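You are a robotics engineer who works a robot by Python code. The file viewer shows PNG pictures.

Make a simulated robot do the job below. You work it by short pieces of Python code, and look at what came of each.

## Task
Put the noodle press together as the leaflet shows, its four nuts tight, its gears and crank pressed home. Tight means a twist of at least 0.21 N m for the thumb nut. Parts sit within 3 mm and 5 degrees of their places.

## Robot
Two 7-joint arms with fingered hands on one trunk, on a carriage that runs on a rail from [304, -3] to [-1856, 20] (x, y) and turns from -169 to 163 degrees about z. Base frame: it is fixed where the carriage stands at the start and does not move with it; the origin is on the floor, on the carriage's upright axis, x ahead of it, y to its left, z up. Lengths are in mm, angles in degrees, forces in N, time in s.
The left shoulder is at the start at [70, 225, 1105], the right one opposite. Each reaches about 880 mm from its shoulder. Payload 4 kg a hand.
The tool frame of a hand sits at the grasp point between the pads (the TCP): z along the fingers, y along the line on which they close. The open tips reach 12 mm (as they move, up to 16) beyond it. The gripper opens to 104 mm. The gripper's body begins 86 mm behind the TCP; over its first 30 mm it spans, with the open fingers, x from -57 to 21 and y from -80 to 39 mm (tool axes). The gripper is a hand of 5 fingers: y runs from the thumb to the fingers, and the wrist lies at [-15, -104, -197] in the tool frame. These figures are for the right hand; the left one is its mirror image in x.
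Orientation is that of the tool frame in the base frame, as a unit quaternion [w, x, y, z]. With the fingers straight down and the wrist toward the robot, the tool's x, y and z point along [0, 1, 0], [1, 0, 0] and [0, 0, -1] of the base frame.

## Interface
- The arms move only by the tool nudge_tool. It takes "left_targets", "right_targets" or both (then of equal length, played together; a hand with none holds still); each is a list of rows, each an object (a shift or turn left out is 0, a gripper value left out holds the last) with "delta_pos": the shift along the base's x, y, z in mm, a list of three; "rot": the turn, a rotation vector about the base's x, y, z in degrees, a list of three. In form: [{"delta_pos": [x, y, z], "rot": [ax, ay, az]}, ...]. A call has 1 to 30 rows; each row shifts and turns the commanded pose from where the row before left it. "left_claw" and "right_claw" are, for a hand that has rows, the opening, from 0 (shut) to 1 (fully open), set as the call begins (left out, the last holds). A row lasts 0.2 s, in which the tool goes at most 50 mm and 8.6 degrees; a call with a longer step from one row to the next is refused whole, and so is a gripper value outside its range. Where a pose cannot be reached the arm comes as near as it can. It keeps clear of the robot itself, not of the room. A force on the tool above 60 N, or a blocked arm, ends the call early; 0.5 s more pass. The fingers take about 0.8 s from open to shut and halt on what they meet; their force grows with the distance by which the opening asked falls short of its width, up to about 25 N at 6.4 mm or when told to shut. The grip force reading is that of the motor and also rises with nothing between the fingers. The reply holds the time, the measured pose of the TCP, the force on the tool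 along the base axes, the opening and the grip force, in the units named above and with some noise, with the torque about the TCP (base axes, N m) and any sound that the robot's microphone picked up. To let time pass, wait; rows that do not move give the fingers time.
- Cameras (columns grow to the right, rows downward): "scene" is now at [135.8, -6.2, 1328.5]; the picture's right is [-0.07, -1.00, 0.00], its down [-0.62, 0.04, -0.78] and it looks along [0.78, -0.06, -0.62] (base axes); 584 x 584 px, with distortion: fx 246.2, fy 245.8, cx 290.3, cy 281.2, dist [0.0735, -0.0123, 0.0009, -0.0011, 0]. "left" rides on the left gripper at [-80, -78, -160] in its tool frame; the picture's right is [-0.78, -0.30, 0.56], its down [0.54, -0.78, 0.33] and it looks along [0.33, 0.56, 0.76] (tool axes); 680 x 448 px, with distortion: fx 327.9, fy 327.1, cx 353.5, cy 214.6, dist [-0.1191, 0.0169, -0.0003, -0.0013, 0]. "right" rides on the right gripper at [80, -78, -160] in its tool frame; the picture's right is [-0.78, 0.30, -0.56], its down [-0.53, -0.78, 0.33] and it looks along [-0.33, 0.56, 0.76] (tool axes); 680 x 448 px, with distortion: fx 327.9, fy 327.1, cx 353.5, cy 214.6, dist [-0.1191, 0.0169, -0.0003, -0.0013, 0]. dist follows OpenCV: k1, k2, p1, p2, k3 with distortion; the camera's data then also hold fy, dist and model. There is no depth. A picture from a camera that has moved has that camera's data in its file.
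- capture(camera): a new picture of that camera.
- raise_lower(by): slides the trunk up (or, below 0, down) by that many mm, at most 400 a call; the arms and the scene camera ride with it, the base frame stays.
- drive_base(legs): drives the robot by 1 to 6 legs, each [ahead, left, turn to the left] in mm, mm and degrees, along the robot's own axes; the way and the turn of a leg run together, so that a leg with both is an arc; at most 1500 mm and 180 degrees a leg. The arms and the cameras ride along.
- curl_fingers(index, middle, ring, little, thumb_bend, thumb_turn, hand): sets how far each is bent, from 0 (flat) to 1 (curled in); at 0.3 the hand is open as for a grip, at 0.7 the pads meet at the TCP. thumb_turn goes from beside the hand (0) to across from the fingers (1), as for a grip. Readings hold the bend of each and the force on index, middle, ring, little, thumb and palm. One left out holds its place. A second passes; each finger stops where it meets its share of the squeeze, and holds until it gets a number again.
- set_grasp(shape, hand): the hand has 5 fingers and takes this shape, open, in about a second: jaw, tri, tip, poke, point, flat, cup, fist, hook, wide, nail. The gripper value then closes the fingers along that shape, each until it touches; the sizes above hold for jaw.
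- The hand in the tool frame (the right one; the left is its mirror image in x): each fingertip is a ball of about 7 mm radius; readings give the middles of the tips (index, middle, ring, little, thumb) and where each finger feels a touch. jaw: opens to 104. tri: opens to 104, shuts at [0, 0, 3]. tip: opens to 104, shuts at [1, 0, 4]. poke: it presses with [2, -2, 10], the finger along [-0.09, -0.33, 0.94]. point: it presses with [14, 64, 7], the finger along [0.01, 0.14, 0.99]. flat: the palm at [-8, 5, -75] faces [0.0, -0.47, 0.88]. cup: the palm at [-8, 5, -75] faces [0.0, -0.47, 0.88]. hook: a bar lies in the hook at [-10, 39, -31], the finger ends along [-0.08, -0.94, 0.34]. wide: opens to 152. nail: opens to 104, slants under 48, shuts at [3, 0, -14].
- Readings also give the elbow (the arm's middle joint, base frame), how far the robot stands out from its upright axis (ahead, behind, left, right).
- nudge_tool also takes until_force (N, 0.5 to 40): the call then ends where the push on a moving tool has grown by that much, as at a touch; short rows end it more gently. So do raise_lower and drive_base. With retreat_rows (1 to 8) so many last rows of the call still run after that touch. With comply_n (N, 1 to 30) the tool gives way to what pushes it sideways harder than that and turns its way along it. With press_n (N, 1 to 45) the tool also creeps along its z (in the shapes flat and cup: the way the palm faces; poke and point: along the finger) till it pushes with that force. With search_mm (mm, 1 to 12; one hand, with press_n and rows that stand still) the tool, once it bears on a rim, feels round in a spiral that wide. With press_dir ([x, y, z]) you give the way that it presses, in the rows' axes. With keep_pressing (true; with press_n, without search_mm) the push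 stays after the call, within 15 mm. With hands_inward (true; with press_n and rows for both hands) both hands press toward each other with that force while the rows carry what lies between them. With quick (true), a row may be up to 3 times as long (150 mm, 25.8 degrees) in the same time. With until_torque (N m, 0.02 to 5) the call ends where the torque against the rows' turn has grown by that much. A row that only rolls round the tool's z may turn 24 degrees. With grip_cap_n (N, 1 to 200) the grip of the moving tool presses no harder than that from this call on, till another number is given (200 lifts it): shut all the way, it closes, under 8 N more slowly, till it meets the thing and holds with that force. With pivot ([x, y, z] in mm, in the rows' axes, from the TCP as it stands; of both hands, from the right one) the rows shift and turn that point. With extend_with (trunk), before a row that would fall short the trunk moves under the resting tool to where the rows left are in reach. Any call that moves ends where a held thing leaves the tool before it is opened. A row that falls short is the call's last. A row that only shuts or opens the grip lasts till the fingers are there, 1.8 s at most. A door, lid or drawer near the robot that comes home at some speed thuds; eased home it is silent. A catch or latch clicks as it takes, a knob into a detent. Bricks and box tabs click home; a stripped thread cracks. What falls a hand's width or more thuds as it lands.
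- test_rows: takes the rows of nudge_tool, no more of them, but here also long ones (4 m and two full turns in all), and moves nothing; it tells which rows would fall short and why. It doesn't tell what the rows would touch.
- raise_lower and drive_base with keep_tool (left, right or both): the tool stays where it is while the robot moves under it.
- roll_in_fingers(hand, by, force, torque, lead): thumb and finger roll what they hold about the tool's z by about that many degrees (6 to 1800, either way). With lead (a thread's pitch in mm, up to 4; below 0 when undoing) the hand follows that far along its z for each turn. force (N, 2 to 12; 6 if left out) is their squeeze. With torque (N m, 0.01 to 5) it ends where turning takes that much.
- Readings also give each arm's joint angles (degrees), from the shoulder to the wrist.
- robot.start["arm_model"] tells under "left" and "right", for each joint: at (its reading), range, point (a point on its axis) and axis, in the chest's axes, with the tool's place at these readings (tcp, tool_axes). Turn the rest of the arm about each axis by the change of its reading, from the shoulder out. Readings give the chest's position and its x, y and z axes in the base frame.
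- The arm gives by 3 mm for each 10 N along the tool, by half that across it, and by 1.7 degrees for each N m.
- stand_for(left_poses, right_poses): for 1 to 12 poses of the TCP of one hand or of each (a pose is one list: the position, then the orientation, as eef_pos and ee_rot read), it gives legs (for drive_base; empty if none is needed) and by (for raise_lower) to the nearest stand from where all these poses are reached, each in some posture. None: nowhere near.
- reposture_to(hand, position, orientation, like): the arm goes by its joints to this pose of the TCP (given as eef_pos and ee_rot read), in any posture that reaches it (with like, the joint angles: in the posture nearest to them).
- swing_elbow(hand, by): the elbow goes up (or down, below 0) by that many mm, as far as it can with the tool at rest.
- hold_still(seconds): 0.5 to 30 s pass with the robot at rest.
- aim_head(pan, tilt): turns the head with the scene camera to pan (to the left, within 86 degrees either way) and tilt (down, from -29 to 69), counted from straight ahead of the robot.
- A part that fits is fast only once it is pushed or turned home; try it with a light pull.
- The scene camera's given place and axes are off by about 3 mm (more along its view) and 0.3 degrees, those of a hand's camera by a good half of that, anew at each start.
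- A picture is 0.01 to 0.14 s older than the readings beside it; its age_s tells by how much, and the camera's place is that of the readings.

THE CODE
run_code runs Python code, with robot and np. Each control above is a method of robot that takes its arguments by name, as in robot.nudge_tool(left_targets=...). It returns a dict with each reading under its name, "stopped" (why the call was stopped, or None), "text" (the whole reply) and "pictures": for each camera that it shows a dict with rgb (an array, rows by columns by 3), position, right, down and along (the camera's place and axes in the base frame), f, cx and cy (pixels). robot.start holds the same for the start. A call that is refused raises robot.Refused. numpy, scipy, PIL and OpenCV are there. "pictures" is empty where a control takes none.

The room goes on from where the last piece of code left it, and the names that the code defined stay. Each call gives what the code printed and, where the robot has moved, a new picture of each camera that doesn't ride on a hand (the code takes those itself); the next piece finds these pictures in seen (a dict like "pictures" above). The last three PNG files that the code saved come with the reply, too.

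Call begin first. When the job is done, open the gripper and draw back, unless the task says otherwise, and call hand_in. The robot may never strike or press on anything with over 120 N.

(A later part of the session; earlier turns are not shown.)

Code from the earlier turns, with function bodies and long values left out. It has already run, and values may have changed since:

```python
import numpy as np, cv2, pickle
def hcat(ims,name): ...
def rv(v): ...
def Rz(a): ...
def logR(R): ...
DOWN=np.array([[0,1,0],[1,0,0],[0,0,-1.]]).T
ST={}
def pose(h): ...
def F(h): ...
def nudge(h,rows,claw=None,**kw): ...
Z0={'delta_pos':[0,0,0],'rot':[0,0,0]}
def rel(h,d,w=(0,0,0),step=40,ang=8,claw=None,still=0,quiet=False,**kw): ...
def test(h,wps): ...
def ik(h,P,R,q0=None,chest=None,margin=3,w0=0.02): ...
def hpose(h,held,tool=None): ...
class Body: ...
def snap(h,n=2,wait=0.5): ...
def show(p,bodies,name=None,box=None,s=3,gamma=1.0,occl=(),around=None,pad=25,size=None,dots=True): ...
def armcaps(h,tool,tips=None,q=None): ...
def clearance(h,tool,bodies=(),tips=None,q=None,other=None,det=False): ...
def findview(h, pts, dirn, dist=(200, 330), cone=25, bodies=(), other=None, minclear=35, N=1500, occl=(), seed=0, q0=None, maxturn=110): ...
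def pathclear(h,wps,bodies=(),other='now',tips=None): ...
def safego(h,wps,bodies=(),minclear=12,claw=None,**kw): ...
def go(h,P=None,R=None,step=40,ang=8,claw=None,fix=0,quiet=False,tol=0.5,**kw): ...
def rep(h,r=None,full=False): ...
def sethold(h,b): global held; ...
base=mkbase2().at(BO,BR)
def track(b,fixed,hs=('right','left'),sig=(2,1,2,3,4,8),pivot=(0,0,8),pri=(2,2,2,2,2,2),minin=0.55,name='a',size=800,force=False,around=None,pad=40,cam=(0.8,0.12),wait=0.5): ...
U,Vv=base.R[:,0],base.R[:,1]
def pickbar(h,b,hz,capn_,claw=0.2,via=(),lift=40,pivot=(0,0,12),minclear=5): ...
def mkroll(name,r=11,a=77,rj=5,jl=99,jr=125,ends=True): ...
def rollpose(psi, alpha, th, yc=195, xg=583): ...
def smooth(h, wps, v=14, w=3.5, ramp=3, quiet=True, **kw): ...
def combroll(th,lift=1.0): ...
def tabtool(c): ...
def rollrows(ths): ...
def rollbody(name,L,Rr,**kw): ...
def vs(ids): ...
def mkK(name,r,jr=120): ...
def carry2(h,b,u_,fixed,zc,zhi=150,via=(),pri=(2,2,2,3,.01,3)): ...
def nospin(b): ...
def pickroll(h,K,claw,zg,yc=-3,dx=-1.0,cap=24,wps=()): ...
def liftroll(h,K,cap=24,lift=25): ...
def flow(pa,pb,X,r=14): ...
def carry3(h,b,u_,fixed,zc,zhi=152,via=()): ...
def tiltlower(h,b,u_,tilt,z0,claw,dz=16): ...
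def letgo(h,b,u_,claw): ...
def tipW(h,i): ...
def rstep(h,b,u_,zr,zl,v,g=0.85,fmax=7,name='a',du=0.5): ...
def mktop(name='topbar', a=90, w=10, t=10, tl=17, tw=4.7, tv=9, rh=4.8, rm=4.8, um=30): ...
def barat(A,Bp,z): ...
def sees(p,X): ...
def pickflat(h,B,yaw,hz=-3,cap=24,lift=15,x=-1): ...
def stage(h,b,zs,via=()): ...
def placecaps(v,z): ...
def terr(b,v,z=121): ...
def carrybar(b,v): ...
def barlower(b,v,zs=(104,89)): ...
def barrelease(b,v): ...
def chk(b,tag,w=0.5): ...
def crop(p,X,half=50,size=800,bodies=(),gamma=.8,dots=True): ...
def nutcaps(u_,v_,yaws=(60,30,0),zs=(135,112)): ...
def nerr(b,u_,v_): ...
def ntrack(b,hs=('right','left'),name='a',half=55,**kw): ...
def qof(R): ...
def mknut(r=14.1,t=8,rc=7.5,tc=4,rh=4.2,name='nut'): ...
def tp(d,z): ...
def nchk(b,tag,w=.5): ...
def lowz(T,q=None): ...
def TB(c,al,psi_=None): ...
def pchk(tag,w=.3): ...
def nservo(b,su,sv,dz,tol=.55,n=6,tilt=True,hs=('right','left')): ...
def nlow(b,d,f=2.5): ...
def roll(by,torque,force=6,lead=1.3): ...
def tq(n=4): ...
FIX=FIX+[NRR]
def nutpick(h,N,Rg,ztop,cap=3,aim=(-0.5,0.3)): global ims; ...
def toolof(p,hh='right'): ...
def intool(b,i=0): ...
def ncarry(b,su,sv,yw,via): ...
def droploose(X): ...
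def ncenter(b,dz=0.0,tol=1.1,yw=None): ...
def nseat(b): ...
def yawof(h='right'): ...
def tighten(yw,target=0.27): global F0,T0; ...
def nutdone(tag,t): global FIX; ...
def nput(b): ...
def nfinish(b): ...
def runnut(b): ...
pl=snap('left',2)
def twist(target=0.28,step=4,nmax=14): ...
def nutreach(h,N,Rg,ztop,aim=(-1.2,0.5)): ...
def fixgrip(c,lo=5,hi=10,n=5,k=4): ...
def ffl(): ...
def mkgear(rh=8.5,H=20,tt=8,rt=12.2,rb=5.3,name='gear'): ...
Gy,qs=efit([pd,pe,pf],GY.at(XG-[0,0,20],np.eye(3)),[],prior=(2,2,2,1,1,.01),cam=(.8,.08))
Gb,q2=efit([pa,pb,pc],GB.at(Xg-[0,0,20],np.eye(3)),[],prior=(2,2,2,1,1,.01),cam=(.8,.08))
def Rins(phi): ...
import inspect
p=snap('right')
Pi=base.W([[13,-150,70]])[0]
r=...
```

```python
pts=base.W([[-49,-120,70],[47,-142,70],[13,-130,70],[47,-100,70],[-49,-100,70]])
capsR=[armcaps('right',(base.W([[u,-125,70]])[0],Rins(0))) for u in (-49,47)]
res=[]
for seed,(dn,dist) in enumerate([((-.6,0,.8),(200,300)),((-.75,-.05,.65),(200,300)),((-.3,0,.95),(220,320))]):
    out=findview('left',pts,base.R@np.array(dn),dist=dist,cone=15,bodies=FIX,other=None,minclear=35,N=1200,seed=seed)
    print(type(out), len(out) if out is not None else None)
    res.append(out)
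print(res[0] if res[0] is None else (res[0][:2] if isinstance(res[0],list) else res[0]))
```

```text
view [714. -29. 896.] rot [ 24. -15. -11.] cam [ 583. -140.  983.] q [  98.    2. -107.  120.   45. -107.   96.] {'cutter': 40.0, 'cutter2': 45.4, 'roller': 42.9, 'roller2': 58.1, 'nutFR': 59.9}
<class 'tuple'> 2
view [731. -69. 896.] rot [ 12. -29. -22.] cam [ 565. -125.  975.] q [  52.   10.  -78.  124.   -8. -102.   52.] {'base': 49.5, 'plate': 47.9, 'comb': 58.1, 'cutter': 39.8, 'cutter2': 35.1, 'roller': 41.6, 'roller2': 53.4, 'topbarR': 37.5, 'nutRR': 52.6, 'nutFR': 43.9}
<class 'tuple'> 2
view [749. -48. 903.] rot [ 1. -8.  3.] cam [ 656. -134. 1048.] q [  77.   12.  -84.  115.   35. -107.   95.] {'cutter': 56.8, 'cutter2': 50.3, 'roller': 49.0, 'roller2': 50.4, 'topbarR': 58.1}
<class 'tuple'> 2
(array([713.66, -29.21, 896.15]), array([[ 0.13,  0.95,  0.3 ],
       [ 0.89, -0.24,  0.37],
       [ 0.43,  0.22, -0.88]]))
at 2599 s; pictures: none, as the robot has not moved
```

```python
for i,o in enumerate(res):
    print(i,[clearance('left',o,FIX,other=c,det=True) for c in capsR])
    print(pathclear('left',[(np.array([691,195,930.]),pose('left')[1]),(o[0]+[0,0,30],o[1]),o],FIX))
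print(pose('left'),ST['left_joint angles'])
```

```text
0 [{'cutter': 40.0, 'cutter2': 45.4, 'roller': 42.9, 'roller2': 58.1, 'nutFR': 59.9}, {'cutter': 40.0, 'cutter2': 45.4, 'roller': 42.9, 'roller2': 58.1, 'nutFR': 59.9}]
path {'base': 33.2, 'nutFL': 35.0, 'topbar': 48.3, 'cutter': 40.0, 'cutter2': 45.4, 'roller': 42.9, 'roller2': 58.1, 'nutFR': 59.9} ikerr 3.0 q [  93.    3. -103.  120.   41. -111.   92.]
(33.2, 3.0017572245465396)
1 [{'base': 49.5, 'plate': 47.9, 'comb': 58.1, 'cutter': 39.8, 'cutter2': 35.1, 'roller': 41.6, 'roller2': 53.4, 'topbarR': 37.5, 'nutRR': 52.6, 'nutFR': 43.9}, {'base': 49.5, 'plate': 47.9, 'comb': 58.1, 'cutter': 39.8, 'cutter2': 35.1, 'roller': 41.6, 'roller2': 53.4, 'topbarR': 37.5, 'nutRR': 52.6, 'nutFR': 43.9}]
path {'base': 30.3, 'nutFL': 32.7, 'topbar': 45.5, 'plate': 47.9, 'nutFR': 43.9, 'cutter': 39.8, 'cutter2': 35.1, 'roller': 41.6, 'topbarR': 37.5, 'comb': 58.1, 'roller2': 53.4, 'nutRR': 52.6} ikerr 3.1 q [  61.   11.  -85.  124.   -2. -103.   61.]
(30.3, 3.0621631144576003)
2 [{'cutter': 56.8, 'cutter2': 50.3, 'roller': 49.0, 'roller2': 50.4, 'topbarR': 58.1}, {'cutter': 56.8, 'cutter2': 50.3, 'roller': 49.0, 'roller2': 50.4, 'topbarR': 58.1}]
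path {'nutFL': 41.2, 'base': 39.5, 'topbar': 54.0, 'cutter': 56.8, 'cutter2': 50.3, 'roller': 49.0, 'roller2': 50.4, 'topbarR': 58.1} ikerr 0.0 q [  73.   11.  -80.  115.   31. -110.   91.]
(39.5, 0.01367334740805467)
(array([688.5, 194.7, 825.3]), array([[ 0.34,  0.93, -0.11],
       [ 0.74, -0.34, -0.58],
       [-0.58,  0.12, -0.8 ]])) [31.5, 80.2, -57.2, 123.6, 94.9, -21.7, 13.7]
at 2599 s; pictures: none, as the robot has not moved
```

```python
VG=(res[0][0]+[0,0,6],res[0][1])
r=safego('left',[(np.array([691,195,930.]),pose('left')[1]),(VG[0]+[0,0,30],VG[1]),VG],FIX,minclear=25)
rep('left',r)
pl=snap('left')
hcat([show(pl,FIX,box=(0,0,680,448),s=1.4),crop(pl,base.W([[0,-120,70]])[0],110,630,FIX)],'a')
```

```text
path {'nutFL': 38.9, 'base': 36.6, 'topbar': 51.7, 'cutter': 46.0, 'cutter2': 50.9, 'roller': 48.7} ikerr 3.1 q [  93.    3. -103.  120.   42. -111.   92.]
Traceback (most recent call last):
  File "code346", line 2, in <module>
    r=safego('left',[(np.array([691,195,930.]),pose('left')[1]),(VG[0]+[0,0,30],VG[1]),VG],FIX,minclear=25)
AssertionError: path not clear
at 2599 s; pictures: none, as the robot has not moved
```

```python
print(robot.start['arm_model']['left']['range'])
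best=None
for seed in range(3,7):
    o=findview('left',pts,base.R@np.array((-.55,0,.83)),dist=(200,300),cone=14,bodies=FIX,other=None,minclear=38,N=1200,seed=seed)
    c=pathclear('left',[(np.array([691,195,930.]),pose('left')[1]),(o[0]+[0,0,15],o[1]),o],FIX)
    if c[1]<0.5 and best is None: best=o
```

```text
[[-66.0, 170.0], [-23.0, 147.0], [-147.0, 147.0], [2.0, 144.0], [-164.0, 164.0], [-115.0, 115.0], [-172.0, 172.0]]
view [758. -50. 912.] rot [ 32. -11. -37.] cam [ 603. -123.  999.] q [  80.    8.  -86.  113.   33. -103.   46.] {'base': 53.5, 'roller': 53.9, 'roller2': 50.7, 'topbarR': 51.7, 'nutRR': 46.4}
path {'nutFL': 38.3, 'base': 39.2, 'topbar': 50.3, 'nutRR': 46.4, 'roller2': 50.7, 'topbarR': 51.7, 'roller': 53.9} ikerr 0.0 q [  78.    8.  -85.  113.   32. -103.   45.]
view [747. -59. 901.] rot [ 16. -14. -20.] cam [ 607. -136. 1008.] q [  70.    9.  -81.  117.   21. -106.   62.] {'base': 53.8, 'plate': 54.2, 'cutter': 53.7, 'cutter2': 46.8, 'roller': 45.5, 'roller2': 47.5, 'topbarR': 45.6, 'nutRR': 46.6}
path {'base': 29.5, 'nutFL': 30.8, 'topbar': 42.5, 'plate': 54.2, 'roller': 45.5, 'topbarR': 45.6, 'nutRR': 46.6, 'cutter2': 46.8, 'roller2': 47.5, 'cutter': 53.7} ikerr 0.0 q [  71.    9.  -82.  117.   22. -106.   64.]
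view [752. -52. 902.] rot [ 23.  -5. -19.] cam [ 632. -152. 1014.] q [  80.    6.  -86.  109.   39. -107.   65.] {'base': 54.8, 'plate': 58.3, 'cutter2': 53.1, 'roller': 46.1, 'roller2': 43.1, 'topbarR': 51.2, 'nutRR': 46.6}
path {'base': 33.4, 'nutFL': 33.9, 'topbar': 45.8, 'plate': 58.3, 'roller2': 43.1, 'nutRR': 46.6, 'roller': 46.1, 'topbarR': 51.2, 'cutter2': 53.1} ikerr 0.0 q [  77.    6.  -83.  109.   35. -109.   62.]
view [739. -57. 901.] rot [  2. -25.   6.] cam [ 612. -152. 1010.] q [  29.   -5.  -60.  119.  -36. -107.   49.] {'base': 54.2, 'plate': 50.4, 'cutter': 45.9, 'cutter2': 39.9, 'roller': 42.5, 'roller2': 57.4, 'topbarR': 43.9, 'nutFR': 46.0}
path {'base': 26.5, 'topbar': 41.6, 'nutFL': 28.7, 'plate': 50.4, 'cutter': 45.9, 'cutter2': 39.9, 'roller': 42.5, 'topbarR': 43.9, 'nutFR': 46.0, 'roller2': 57.4} ikerr 6.2 q [  89.    4. -105.  119.   29. -111.  118.]
at 2599 s; pictures: none, as the robot has not moved
```

```python
VG=best
print([clearance('left',VG,FIX,other=c,det=True) for c in capsR])
r=safego('left',[(np.array([691,195,930.]),pose('left')[1]),(VG[0]+[0,0,15],VG[1]),VG],FIX,minclear=25)
rep('left',r)
pl=snap('left')
hcat([show(pl,FIX,box=(0,0,680,448),s=1.4),crop(pl,base.W([[0,-120,70]])[0],110,630,FIX)],'a')
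```

```text
[{'base': 53.5, 'roller': 53.9, 'roller2': 50.7, 'topbarR': 51.7, 'nutRR': 46.4}, {'base': 53.5, 'roller': 53.9, 'roller2': 50.7, 'topbarR': 51.7, 'nutRR': 46.4}]
path {'nutFL': 38.3, 'base': 39.2, 'topbar': 50.3, 'nutRR': 46.4, 'roller2': 50.7, 'topbarR': 51.7, 'roller': 53.9} ikerr 0.0 q [  78.    8.  -85.  113.   32. -103.   45.]
l P[754.8, -51.7, 911.0] F[0.3, 0.0, -0.2] T[-0.05, 0.01, 0.02] gap 36.5 ff[0.0, 0.0, 0.0, 0.1, 0.0]
at 2604 s; pictures: scene, a.png
```

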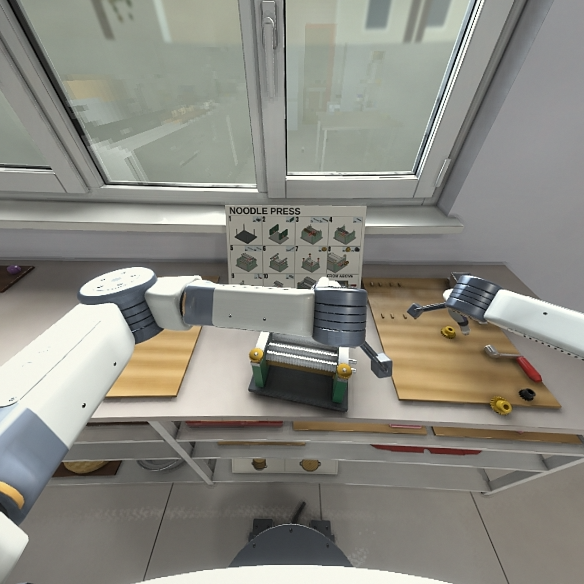

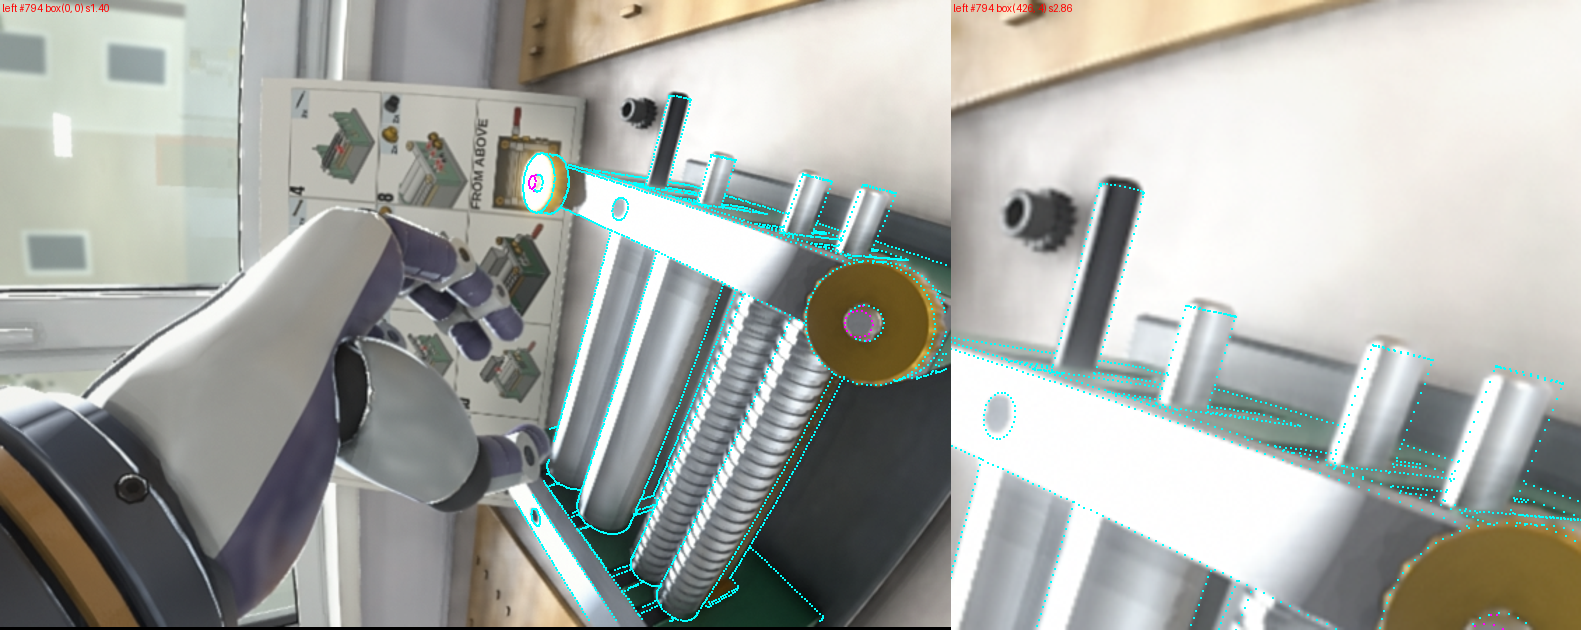

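```python
for B in FIX: print(B.name,np.round(base.L([B.O])[0],2),np.round(logR(base.R.T@B.R),2), getattr(B,'dims',None))
hcat([crop(pl,base.W([[-38,-112,70]])[0],45,900,[],gamma=1.5),crop(pl,base.W([[30,-120,70]])[0],55,900,[],gamma=1.2)],'a')
c=[B for B in FIX if B.name=='cutter'][0]
print({k:(v if not hasattr(v,'__len__') or len(v)<12 else len(v)) for k,v in c.__dict__.items() if k not in('qs',)})
```

```text
base [0. 0. 0.] [0. 0. 0.] None
plate [-0.37 89.99 92.04] [-0.15 -0.03  0.24] None
plate [ -0.55 -89.49  92.21] [-0.18  0.01  0.31] None
scraper [47.28  0.67 35.13] [-0.03  0.46  0.37] None
scraper [12.69  0.68 35.1 ] [0.04 0.59 0.12] None
comb [-49.22  -0.68  35.88] [ 0.04 -0.21  0.1 ] None
comb [-27.35  -0.32  35.86] [-0.08  0.06  0.26] None
cutter [-49.06  -0.68  70.16] [0.49 0.   0.06] None
cutter2 [-28.05   0.6   69.92] [0.28 0.   0.2 ] None
roller [13.03  0.98 70.08] [-0.  -0.   0.4] None
roller2 [47.   0.8 70. ] [0. 0. 0.] None
topbar [ -1.14  89.91 104.69] [ 0.46  0.06 -0.26] None
topbarR [  0.  -89.8 104.6] [0. 0. 0.] None
nutRR [ 78.  -89.8 117.6] [ 0.    0.   10.77] None
nutFR [-78.  -89.8 117.6] [ 0.    0.   10.77] None
nutRL [ 78.   89.8 117.6] [ 0.    0.   10.77] None
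nutFL [-78.   89.8 117.6] [ 0.    0.   10.77] None
{'name': 'cutter', 'boxes': [], 'cyls': [(1, array([0., 0., 0.]), 10.3, -78.5, 78.5, True), (1, array([0., 0., 0.]), 5, 78.5, 101, True), (1, array([0., 0., 0.]), 5, -120, -78.5, True)], 'segs': [], 'circs': [(1, array([  0. , -78.5,   0. ]), 10.3), (1, array([ 0. , 78.5,  0. ]), 10.3), (1, array([  0., 101.,   0.]), 5), (1, array([   0., -120.,    0.]), 5)], 'O': array([694.43, -22.75, 828.76]), 'R': array([[ 0.98,  0.19, -0.  ],
       [-0.19,  0.98, -0.01],
       [ 0.  ,  0.01,  1.  ]]), 'score': np.float64(0.7594501718213058), 'ok': True}
at 2604 s; pictures: a.png
```

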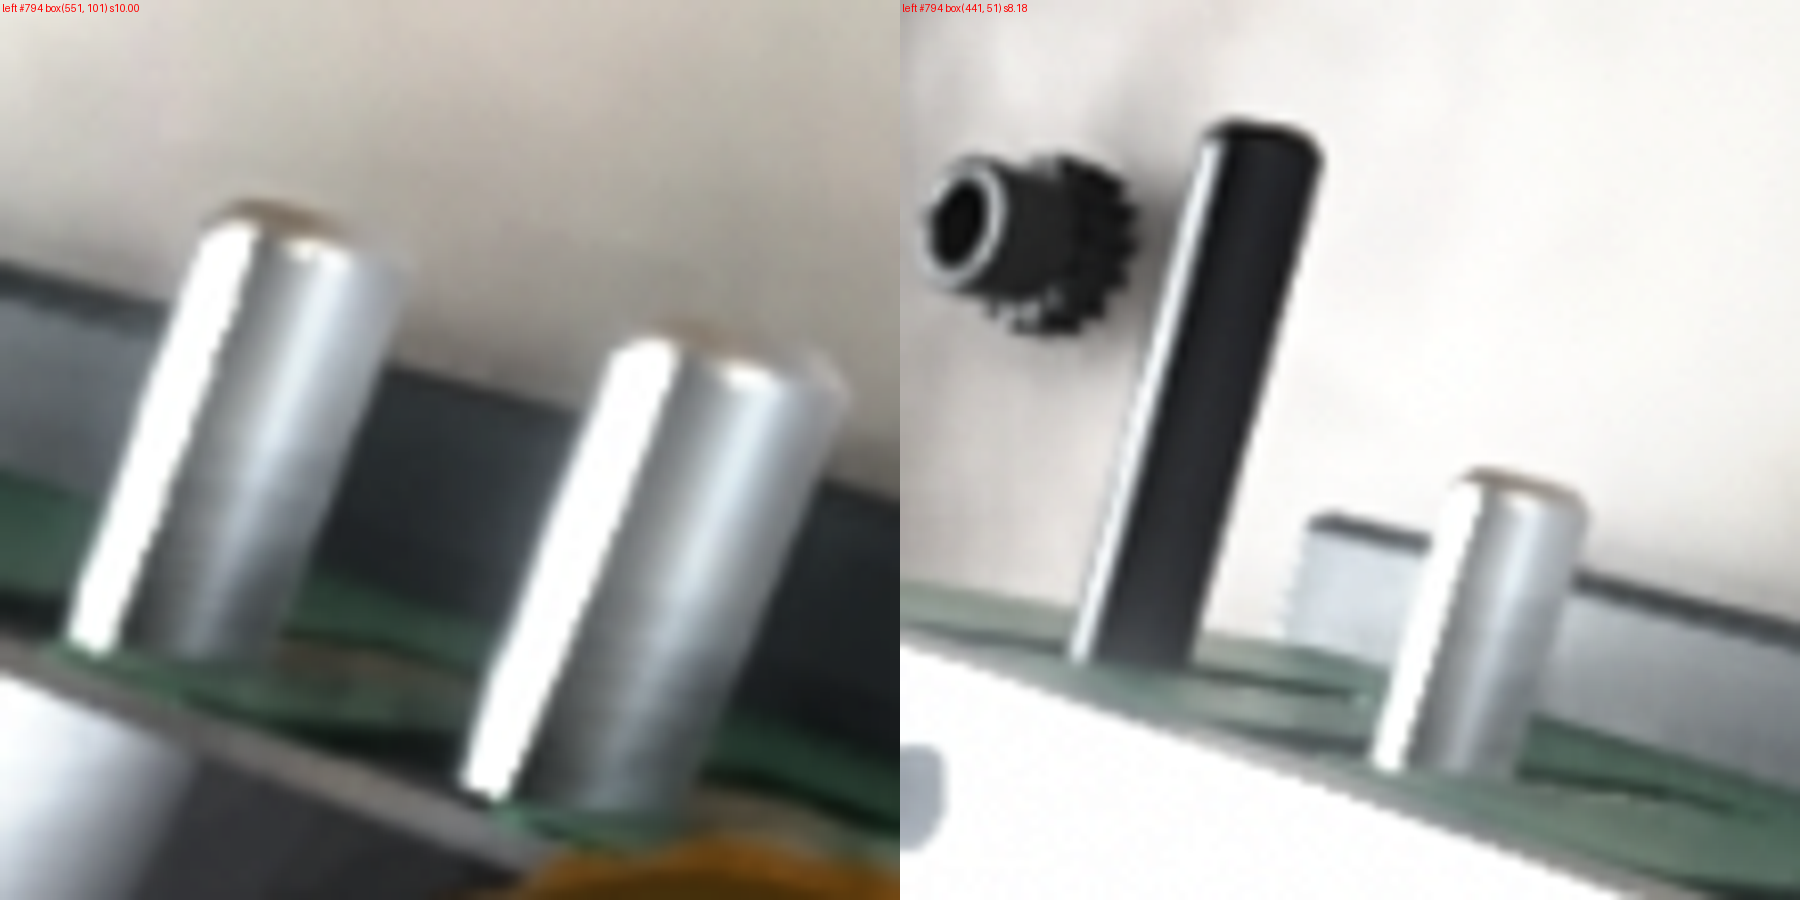

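```python
h='right'
kwg=dict(pri=(2,2,0.7,0.3,0.3,0.01),pivot=(0,0,14),sig=(1.5,1.5,1,.3,.3,.01),minin=.5)
def gearreach(G,Rg,aim=(-1.2,0.5),claw=0.42):
    z0=G.O[2]; H=G.dims['H']; top=G.O+[0,0,H]; off=Rg@[aim[0],aim[1],0]
    go(h,top+[0,0,30],Rg,step=10,claw=claw,quiet=True); go(h,top-off+[0,0,14],Rg,step=4,fix=1,until_force=4,quiet=True)
    b=track(G.at(G.O,np.eye(3)),[],hs=(h,),name=None,**kwg); print(b.O,b.score); assert b.score>.45,b.score
    go(h,np.array([b.O[0],b.O[1],z0+H+5])-off,Rg,step=3,until_force=4,quiet=True)
    for i in range(3):
        b=track(b.at([b.O[0],b.O[1],z0],np.eye(3)),[],hs=(h,),name=None,**kwg); e=intool(b)-[aim[0],aim[1],0]; print('off',np.round(e,1),'%.2f'%b.score)
        if abs(e[0])<0.9 and abs(e[1])<1.5: break
        rel(h,Rg@[e[0]*.6,e[1]*.6,0],step=2,quiet=True,until_force=4)
    return b
Rg=Rz(-10)@DOWN
b=gearreach(Gy,Rg)
print(pose(h)[0],ST['right_fingertips'])
hcat([crop(b.qs[0],b.O+[0,0,14],90,900,[b])],'a')
```

```text
[ 830.93 -438.17  747.99] 0.8308823529411765
off [ 1.3  2.8 25.5] 0.83
off [ 1.2  1.6 25.4] 0.83
off [ 1.2  0.2 24.8] 0.85
[ 833.1 -435.9  771. ] [[8.9, 28.9, 3.7], [-8.6, 29.0, 3.7], [-25.1, -6.8, -54.8], [-37.0, -8.2, -61.8], [0.3, -30.0, 3.5]]
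at 2611 s; pictures: scene, a.png
```

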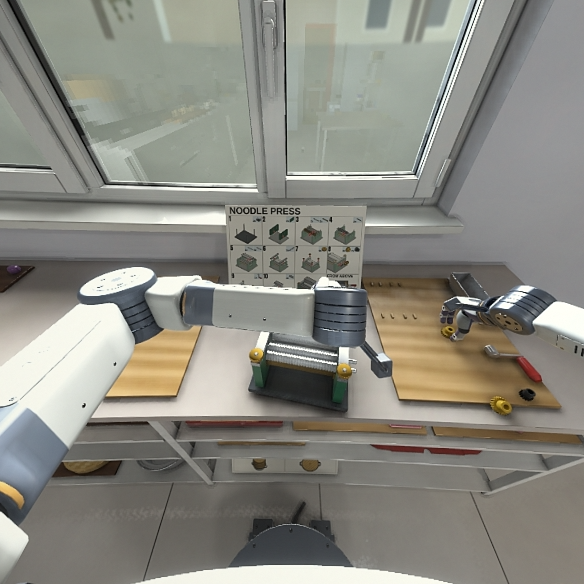

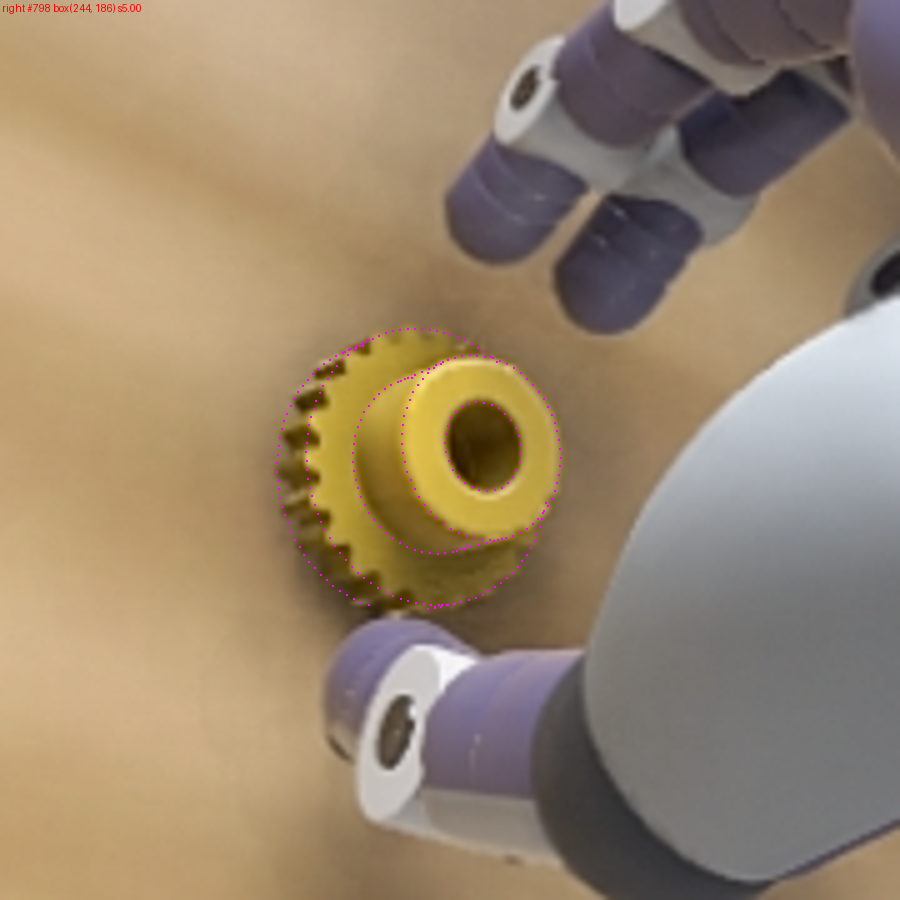

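```python
rel(h,Rg@[1.2,0.2,5],step=1.5,quiet=True,until_force=3)
b=track(b.at([b.O[0],b.O[1],748.07],np.eye(3)),[],hs=(h,),name=None,**kwg); print(np.round(intool(b),1),pose(h)[0])
r=nudge(h,[Z0]*5,claw=0,grip_cap_n=13); rep(h,r)
ims=[]
def gchk(b,tag,w=.5):
    b=track(b,[],hs=(h,),name=None,wait=w,pri=(1.5,1.5,1,4,4,.01),pivot=(0,0,16),sig=(1.5,1.5,1.5,4,4,.01),minin=.5); R=pose(h)[1]; sethold(h,b)
    print(tag,'in tool',np.round(intool(b),1),'tilt',np.round(np.degrees((R.T@b.R[:,2])[:2]),1),'%.2f'%b.score,'gap',ST[h+'_finger_gap'],'ff',[ST[h+'_finger forces'][i] for i in (0,1,4)],'touch',[ST[h+'_touch'][i] for i in (0,1,4)])
    ims.append(show(b.qs[0],[b],box=(270,205,410,345),s=5,gamma=.8)); return b
b=gchk(b,'closed')
hd=sethold(h,b); r=rel(h,[0,0,15],step=3,quiet=True); rep(h,r)
b=gchk(b.at(*hpose(h,hd)),'lifted')
hcat(ims,'a')
```

```text
[-3.7 -0.7 20.4] [ 834.9 -432.3  768.3]
r P[834.8, -432.2, 768.8] F[-0.3, -0.3, 1.3] T[0.0, 0.01, -0.03] gap 15.1 ff[3.1, 2.9, 0.1, 0.0, 6.6]
closed in tool [-5.1 -1.2 20.9] tilt [0.4 0.6] 0.75 gap 14.1 ff [5.1, 5.1, 9.8] touch [[5.2, 9.6, 11.4], [-3.6, 12.8, 11.7], [-0.5, -14.1, 4.1]]
r P[832.1, -434.2, 784.3] F[-0.7, 0.9, -0.7] T[-0.03, 0.0, 0.0] gap 13.2 ff[3.5, 4.2, 0.1, 0.1, 7.9]
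lifted in tool [-5.5 -1.3 20. ] tilt [1.5 3. ] 0.75 gap 13.2 ff [3.6, 4.3, 7.9] touch [[4.6, 3.8, 4.4], [-8.1, 8.5, 4.2], [-0.6, -12.3, 3.7]]
at 2618 s; pictures: scene, a.png
```

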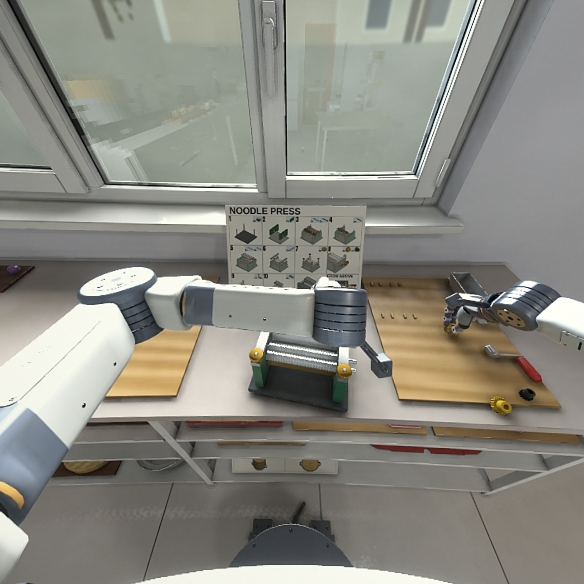

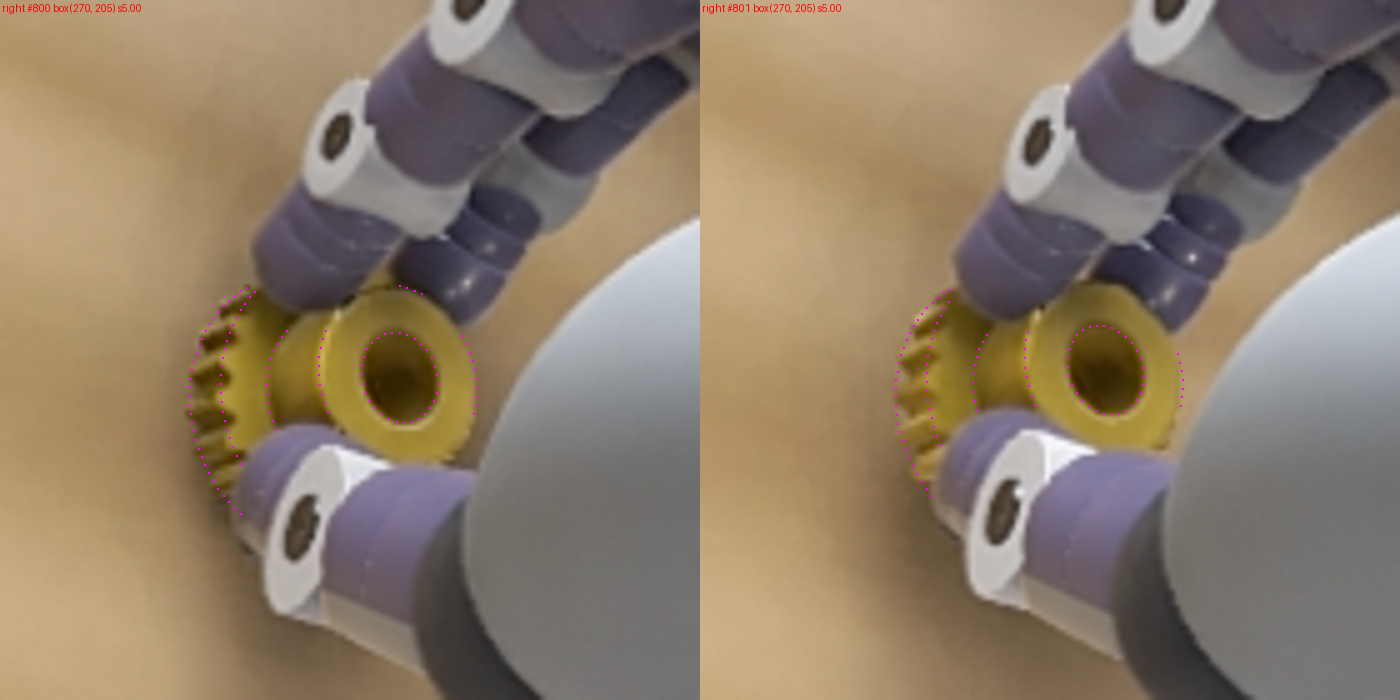

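```python
hd=sethold(h,b)
r=rel(h,[0,0,-17],step=2,until_force=3,quiet=True); rep(h,r)
b=b.at(*hpose(h,hd))
r=nudge(h,[Z0]*4,claw=0.42); 
def gcentre(b,z0,aim=(-1.2,0.5,19.8),n=7):
    for i in range(n):
        b=track(b.at([b.O[0],b.O[1],z0],np.eye(3)),[],hs=(h,),name=None,**kwg); e=intool(b)-aim; print('off',np.round(e,1),'%.2f'%b.score,np.round(F(h),1))
        if abs(e[0])<1.0 and abs(e[1])<2 and abs(e[2])<0.9: b.ok=True; return b
        rel(h,pose(h)[1]@(e*[.55,.55,.7]),step=2,quiet=True,until_force=4)
    b.ok=False; return b
b=gcentre(b,748.07)
hcat([crop(b.qs[0],b.O+[0,0,14],90,700,[b])],'a')
```

```text
r P[833.5, -434.9, 769.3] F[-0.2, 0.2, -0.5] T[-0.01, 0.0, -0.02] gap 13.0 ff[3.8, 7.2, 0.1, 0.0, 9.9]
   STOP=stopped in row 9 (right hand) by asked force :: 
r P[833.5, -434.9, 769.3] F[-0.2, 0.2, -0.5] T[-0.01, 0.0, -0.02] gap 13.0 ff[3.8, 7.2, 0.1, 0.0, 9.9]
   STOP=stopped in row 9 (right hand) by asked force :: 
off [-5.6 -0.4  2.1] 0.81 [ 0.4 -0.2  0.5]
off [-3.2  0.   0.2] 0.86 [ 0.  -0.3  0.3]
off [-1.6  0.6  0.1] 0.82 [0.2 0.4 0.9]
off [-0.7 -0.7 -0.1] 0.85 [ 0.4 -0.1  0.1]
at 2626 s; pictures: scene, a.png
```

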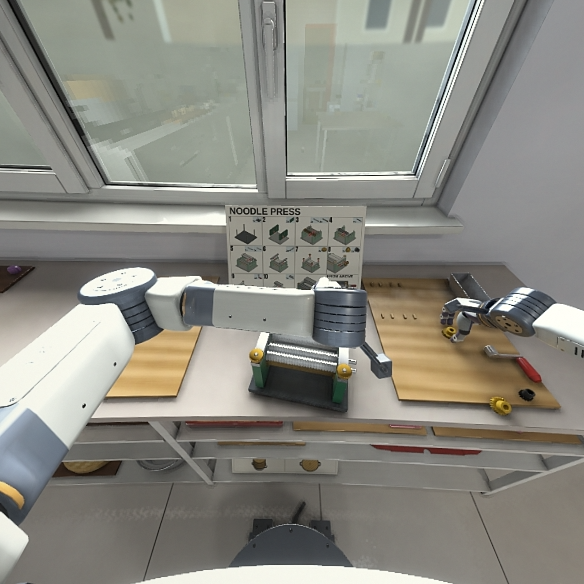

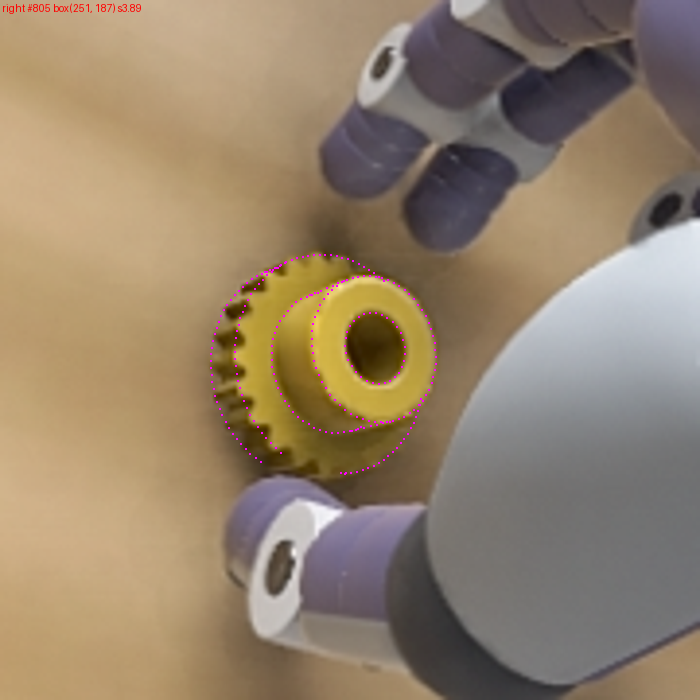

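```python
r=nudge(h,[Z0]*5,claw=0,grip_cap_n=13); rep(h,r)
ims=[]
b=gchk(b,'closed',0)
hd=sethold(h,b); r=rel(h,[0,0,15],step=3,quiet=True); rep(h,r)
b=gchk(b.at(*hpose(h,hd)),'lifted',0)
hcat(ims,'a')
```

```text
r P[832.1, -437.2, 770.0] F[0.0, 0.4, 0.1] T[0.02, -0.04, 0.02] gap 15.2 ff[6.2, 4.7, 0.0, 0.0, 11.0]
closed in tool [-4.4 -0.6 21.4] tilt [ 1.5 -0.1] 0.84 gap 15.2 ff [6.2, 4.7, 11.0] touch [[5.0, 8.7, 9.8], [-6.7, 7.9, 2.9], [-1.1, -13.6, 3.1]]
r P[831.9, -438.2, 782.3] F[-0.1, -0.3, 0.9] T[0.0, -0.01, -0.03] gap 13.0 ff[4.4, 2.8, 0.0, 0.0, 8.2]
lifted in tool [-3.9 -1.4 21.7] tilt [2.4 0.3] 0.81 gap 13.0 ff [4.4, 2.8, 8.2] touch [[5.4, 8.0, 7.8], [-6.0, 8.5, 3.3], [-0.9, -14.4, 3.2]]
at 2630 s; pictures: scene, a.png
```

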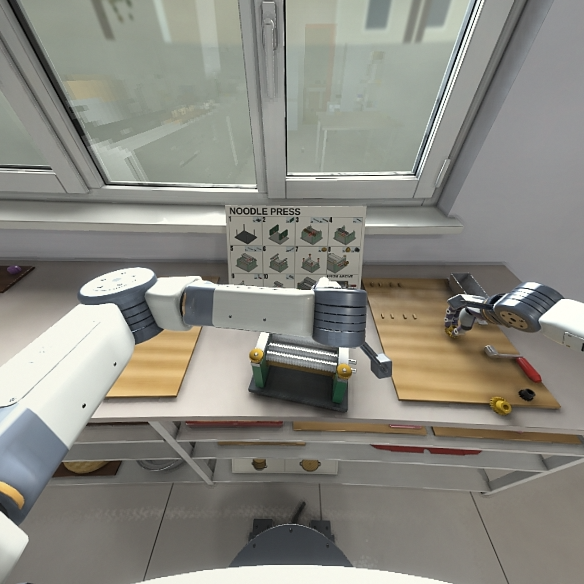

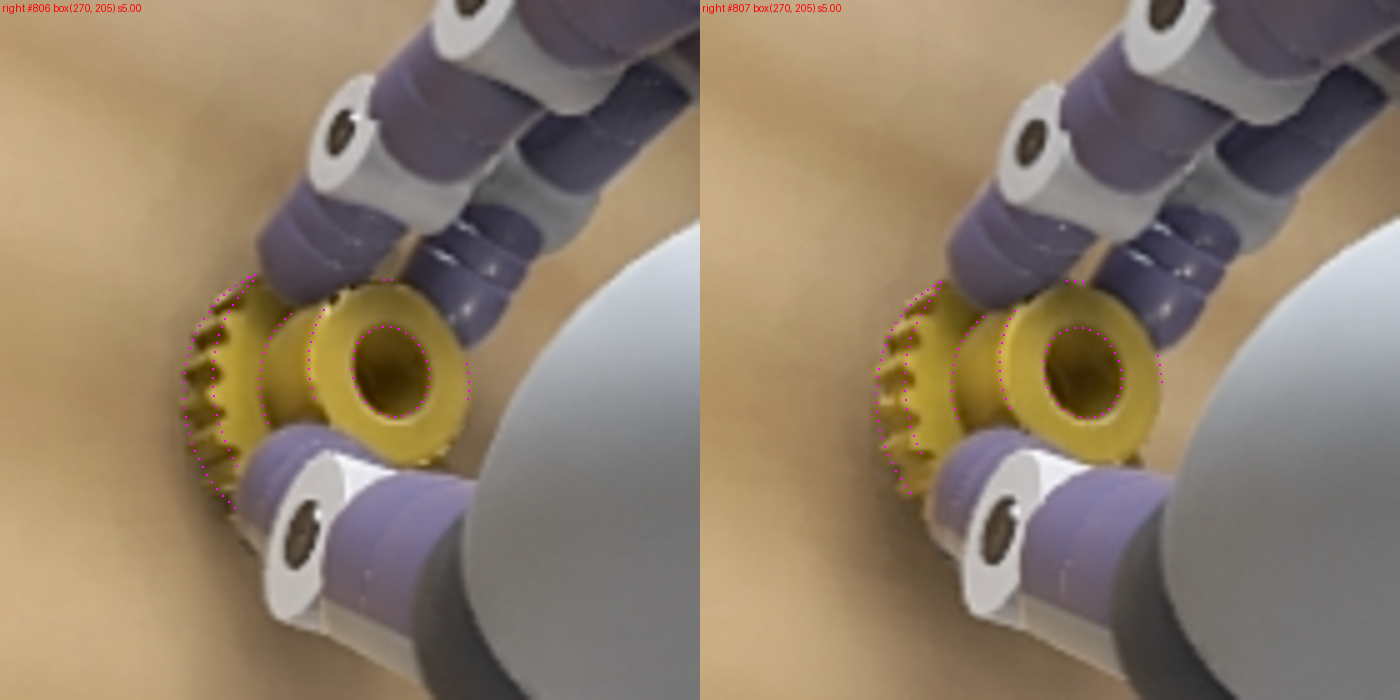

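```python
def gpose(b,hd,u,v,phi=0,z=70):
    # tool pose that puts the gear's teeth face at (u,v,z), axis along -Vv
    R=Rins(phi); a=R@hd[1][:,2]; R=rv(np.degrees(np.cross(a,-Vv)))@R
    return base.W([[u,v,z]])[0]-R@hd[0],R
def gerr(b,u,z=70):
    e=base.L([b.O])[0]; t=np.degrees(base.R.T@b.R[:,2]); print('gear du %.2f dz %.2f v %.2f'%(e[0]-u,e[2]-z,e[1]),'tilt u,z',np.round(t[[0,2]],1),'inl %.2f'%b.score,'F(uvz)',np.round(base.R.T@F(h),1),'ff',[ST[h+'_finger forces'][i] for i in (0,1,4)]); return e-[u,0,z],t
def gtrack(b,hs=('right','left'),name='a',wait=0.3,half=50,**kw):
    k=dict(pri=(1.5,1.5,1.5,3,3,0.01),pivot=(0,0,14),sig=(2,2,2,3,3,0.01),minin=0.5); k.update(kw); b=track(b,FIX,hs=hs,name=None,wait=wait,**k)
    if name: hcat([crop(q,b.O,half*250/np.linalg.norm(np.array(q['position'])-b.O),800,[b]+FIX) for q in b.qs],name)
    return b
hd=sethold(h,b); gu=13
P,R=gpose(b,hd,gu,-140)
P0,R0=pose(h)
wps=[(np.array([815,-400,835.]),rv(0.25*logR(R@R0.T))@R0),(P-Vv*60,R),(P,R)]
print(pathclear(h,wps,FIX+[Gb]))
```

```text
path {'room': 42.1, 'rightparts': 8.3, 'hopper': 50.2, 'roller2': 15.6, 'plate': 49.9, 'scraper': 52.3, 'comb': 59.3, 'cutter': 58.4, 'cutter2': 44.0, 'roller': 32.1, 'topbarR': 49.7} ikerr 0.0 q [ 48.  75. -76. 110. 125. -37. 106.]
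(8.3, 0.004220065759638135)
at 2630 s; pictures: none, as the robot has not moved
```

```python
r=smooth(h,wps,v=14,w=4.5); rep(h,r)
b=gtrack(b.at(*hpose(h,hd))); gerr(b,gu); print(np.round(intool(b),1),ST[h+'_finger_gap'],ST[h+'_touch'])
```

```text
r P[729.5, -193.3, 826.3] F[-0.3, 0.4, 0.1] T[0.0, 0.0, 0.0] gap 13.5 ff[5.8, 2.8, 0.0, 0.0, 8.2]
Traceback (most recent call last):
  File "code355", line 2, in <module>
    b=gtrack(b.at(*hpose(h,hd))); gerr(b,gu); print(np.round(intool(b),1),ST[h+'_finger_gap'],ST[h+'_touch'])
  File "code354", line 8, in gtrack
    k=dict(pri=(1.5,1.5,1.5,3,3,0.01),pivot=(0,0,14),sig=(2,2,2,3,3,0.01),minin=0.5); k.update(kw); b=track(b,FIX,hs=hs,name=None,wait=wait,**k)
                                                                                                      ~~~~~^^^^^^^^^^^^^^^^^^^^^^^^^^^^^^^^^^^^^
  File "code69", line 18, in track
    if wait: still(wait)
             ~~~~~^^^^^^
Refused: 0.3 is not a number from 0.5 to 30
at 2640 s; pictures: scene
```

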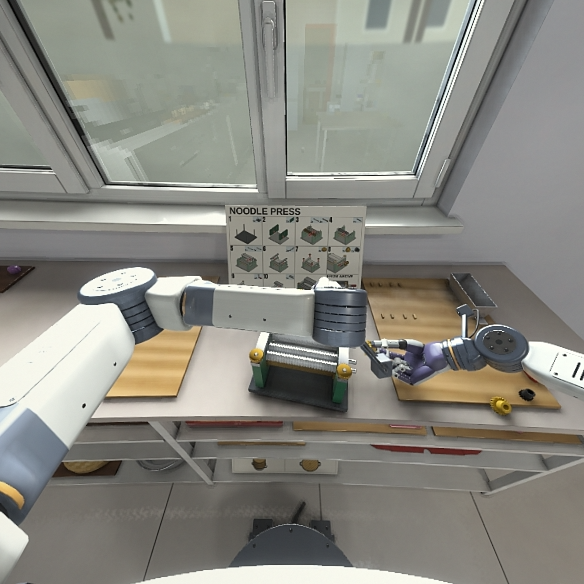

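```python
def gtrack(b,hs=('right','left'),name='a',wait=0.5,half=50,**kw):
    k=dict(pri=(1.5,1.5,1.5,3,3,0.01),pivot=(0,0,14),sig=(2,2,2,3,3,0.01),minin=0.5); k.update(kw); b=track(b,FIX,hs=hs,name=None,wait=wait,**k)
    if name: hcat([crop(q,b.O,half*250/np.linalg.norm(np.array(q['position'])-b.O),800,[b]+FIX) for q in b.qs],name)
    return b
b=gtrack(b.at(*hpose(h,hd)),wait=0,half=60); gerr(b,gu); print(np.round(intool(b),1),ST[h+'_finger_gap'],ST[h+'_touch'])
```

```text
gear du 1.00 dz 0.30 v -142.23 tilt u,z [-2.3  0.9] inl 0.61 F(uvz) [-0.4  0.3  0.1] ff [5.8, 2.8, 8.2]
[-3.3 -2.6 19.7] 13.5 [[4.7, 8.2, 9.9], [-7.3, 8.0, 3.2], None, None, [-1.4, -14.1, 4.4]]
at 2640 s; pictures: a.png
```

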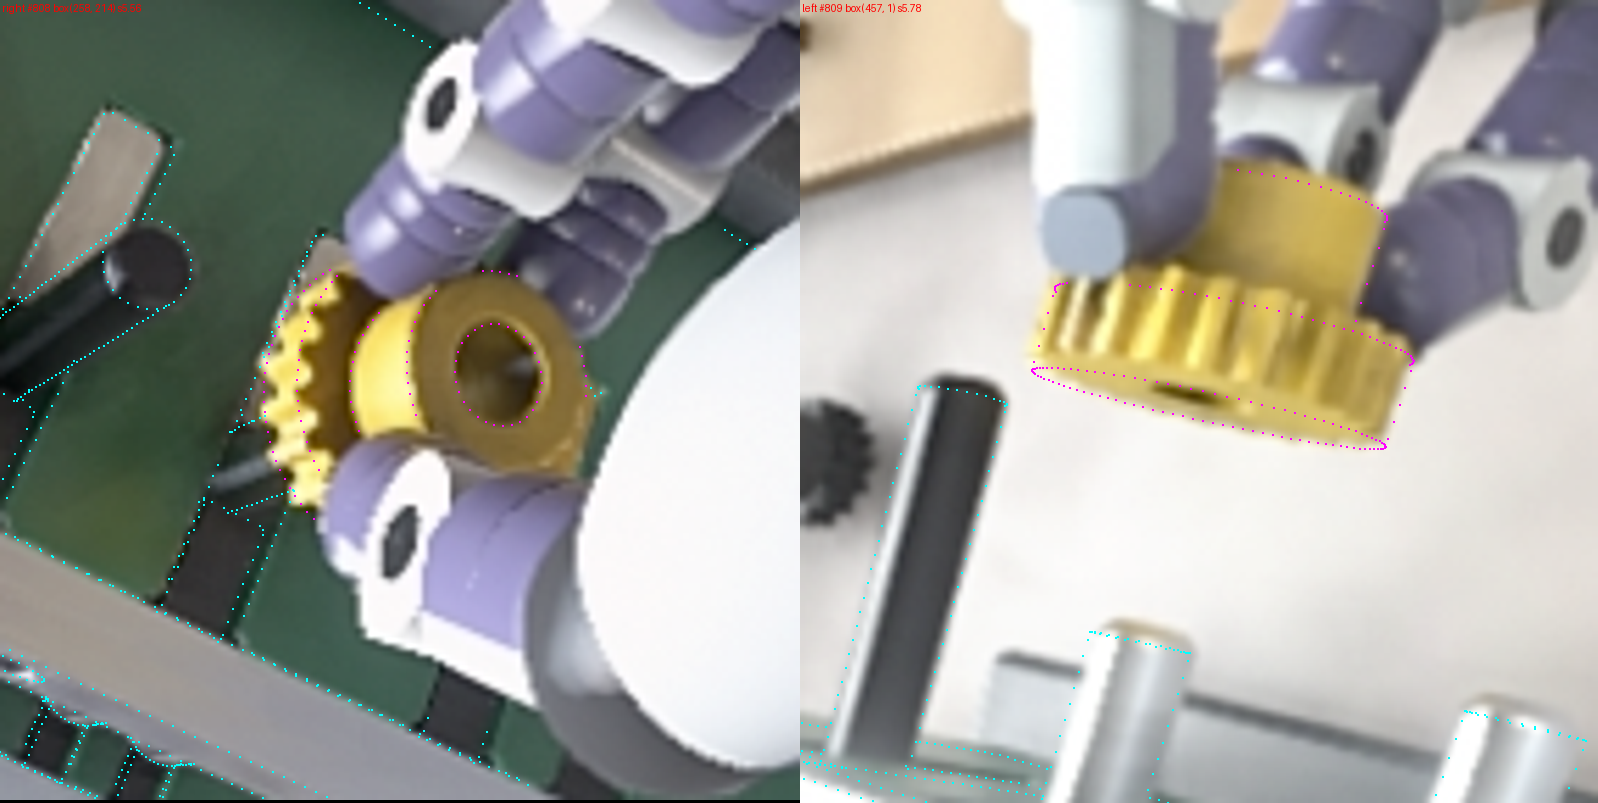

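```python
def gservo(b,u,v,tol=.55,n=6,z=70,tolv=1.3,hs=('right','left'),ntilt=2,**kw):
    for i in range(n+1):
        e=base.L([b.O])[0]-[u,v,z]; w=np.degrees(np.cross(b.R[:,2],-Vv))
        if np.abs(e[[0,2]]).max()<tol and abs(e[1])<tolv and (np.linalg.norm(w)<1.5 or i>=ntilt): b.ok=True; return b
        if i==n: break
        hd=sethold(h,b); w=w*.7 if i<ntilt else w*0
        d=-base.R@e*(.9 if np.linalg.norm(e)>3 else .7)-np.cross(np.radians(w),b.O-pose(h)[0])
        r=rel(h,d,w,step=3,ang=1,quiet=True,until_force=3)
        b=gtrack(b.at(*hpose(h,hd)),hs=hs,**kw); gerr(b,u,z)
        if r['stopped'] or b.score<.45: print('halted'); break
    b.ok=False; return b
b=gservo(b,gu,-123.5); print(b.ok)
```

```text
gear du 1.42 dz 1.18 v -126.36 tilt u,z [ 0.6 -1.6] inl 0.82 F(uvz) [ 0.3  0.7 -0.4] ff [5.6, 3.2, 8.6]
gear du -0.50 dz 0.77 v -124.00 tilt u,z [ 0.9 -1.1] inl 0.80 F(uvz) [ 0.3 -0.4 -0.9] ff [5.6, 3.2, 8.5]
gear du 0.36 dz -0.34 v -122.75 tilt u,z [ 0.9 -1.1] inl 0.82 F(uvz) [-0.1 -0.2 -0.3] ff [5.6, 3.2, 8.6]
True
at 2644 s; pictures: scene, a.png
```

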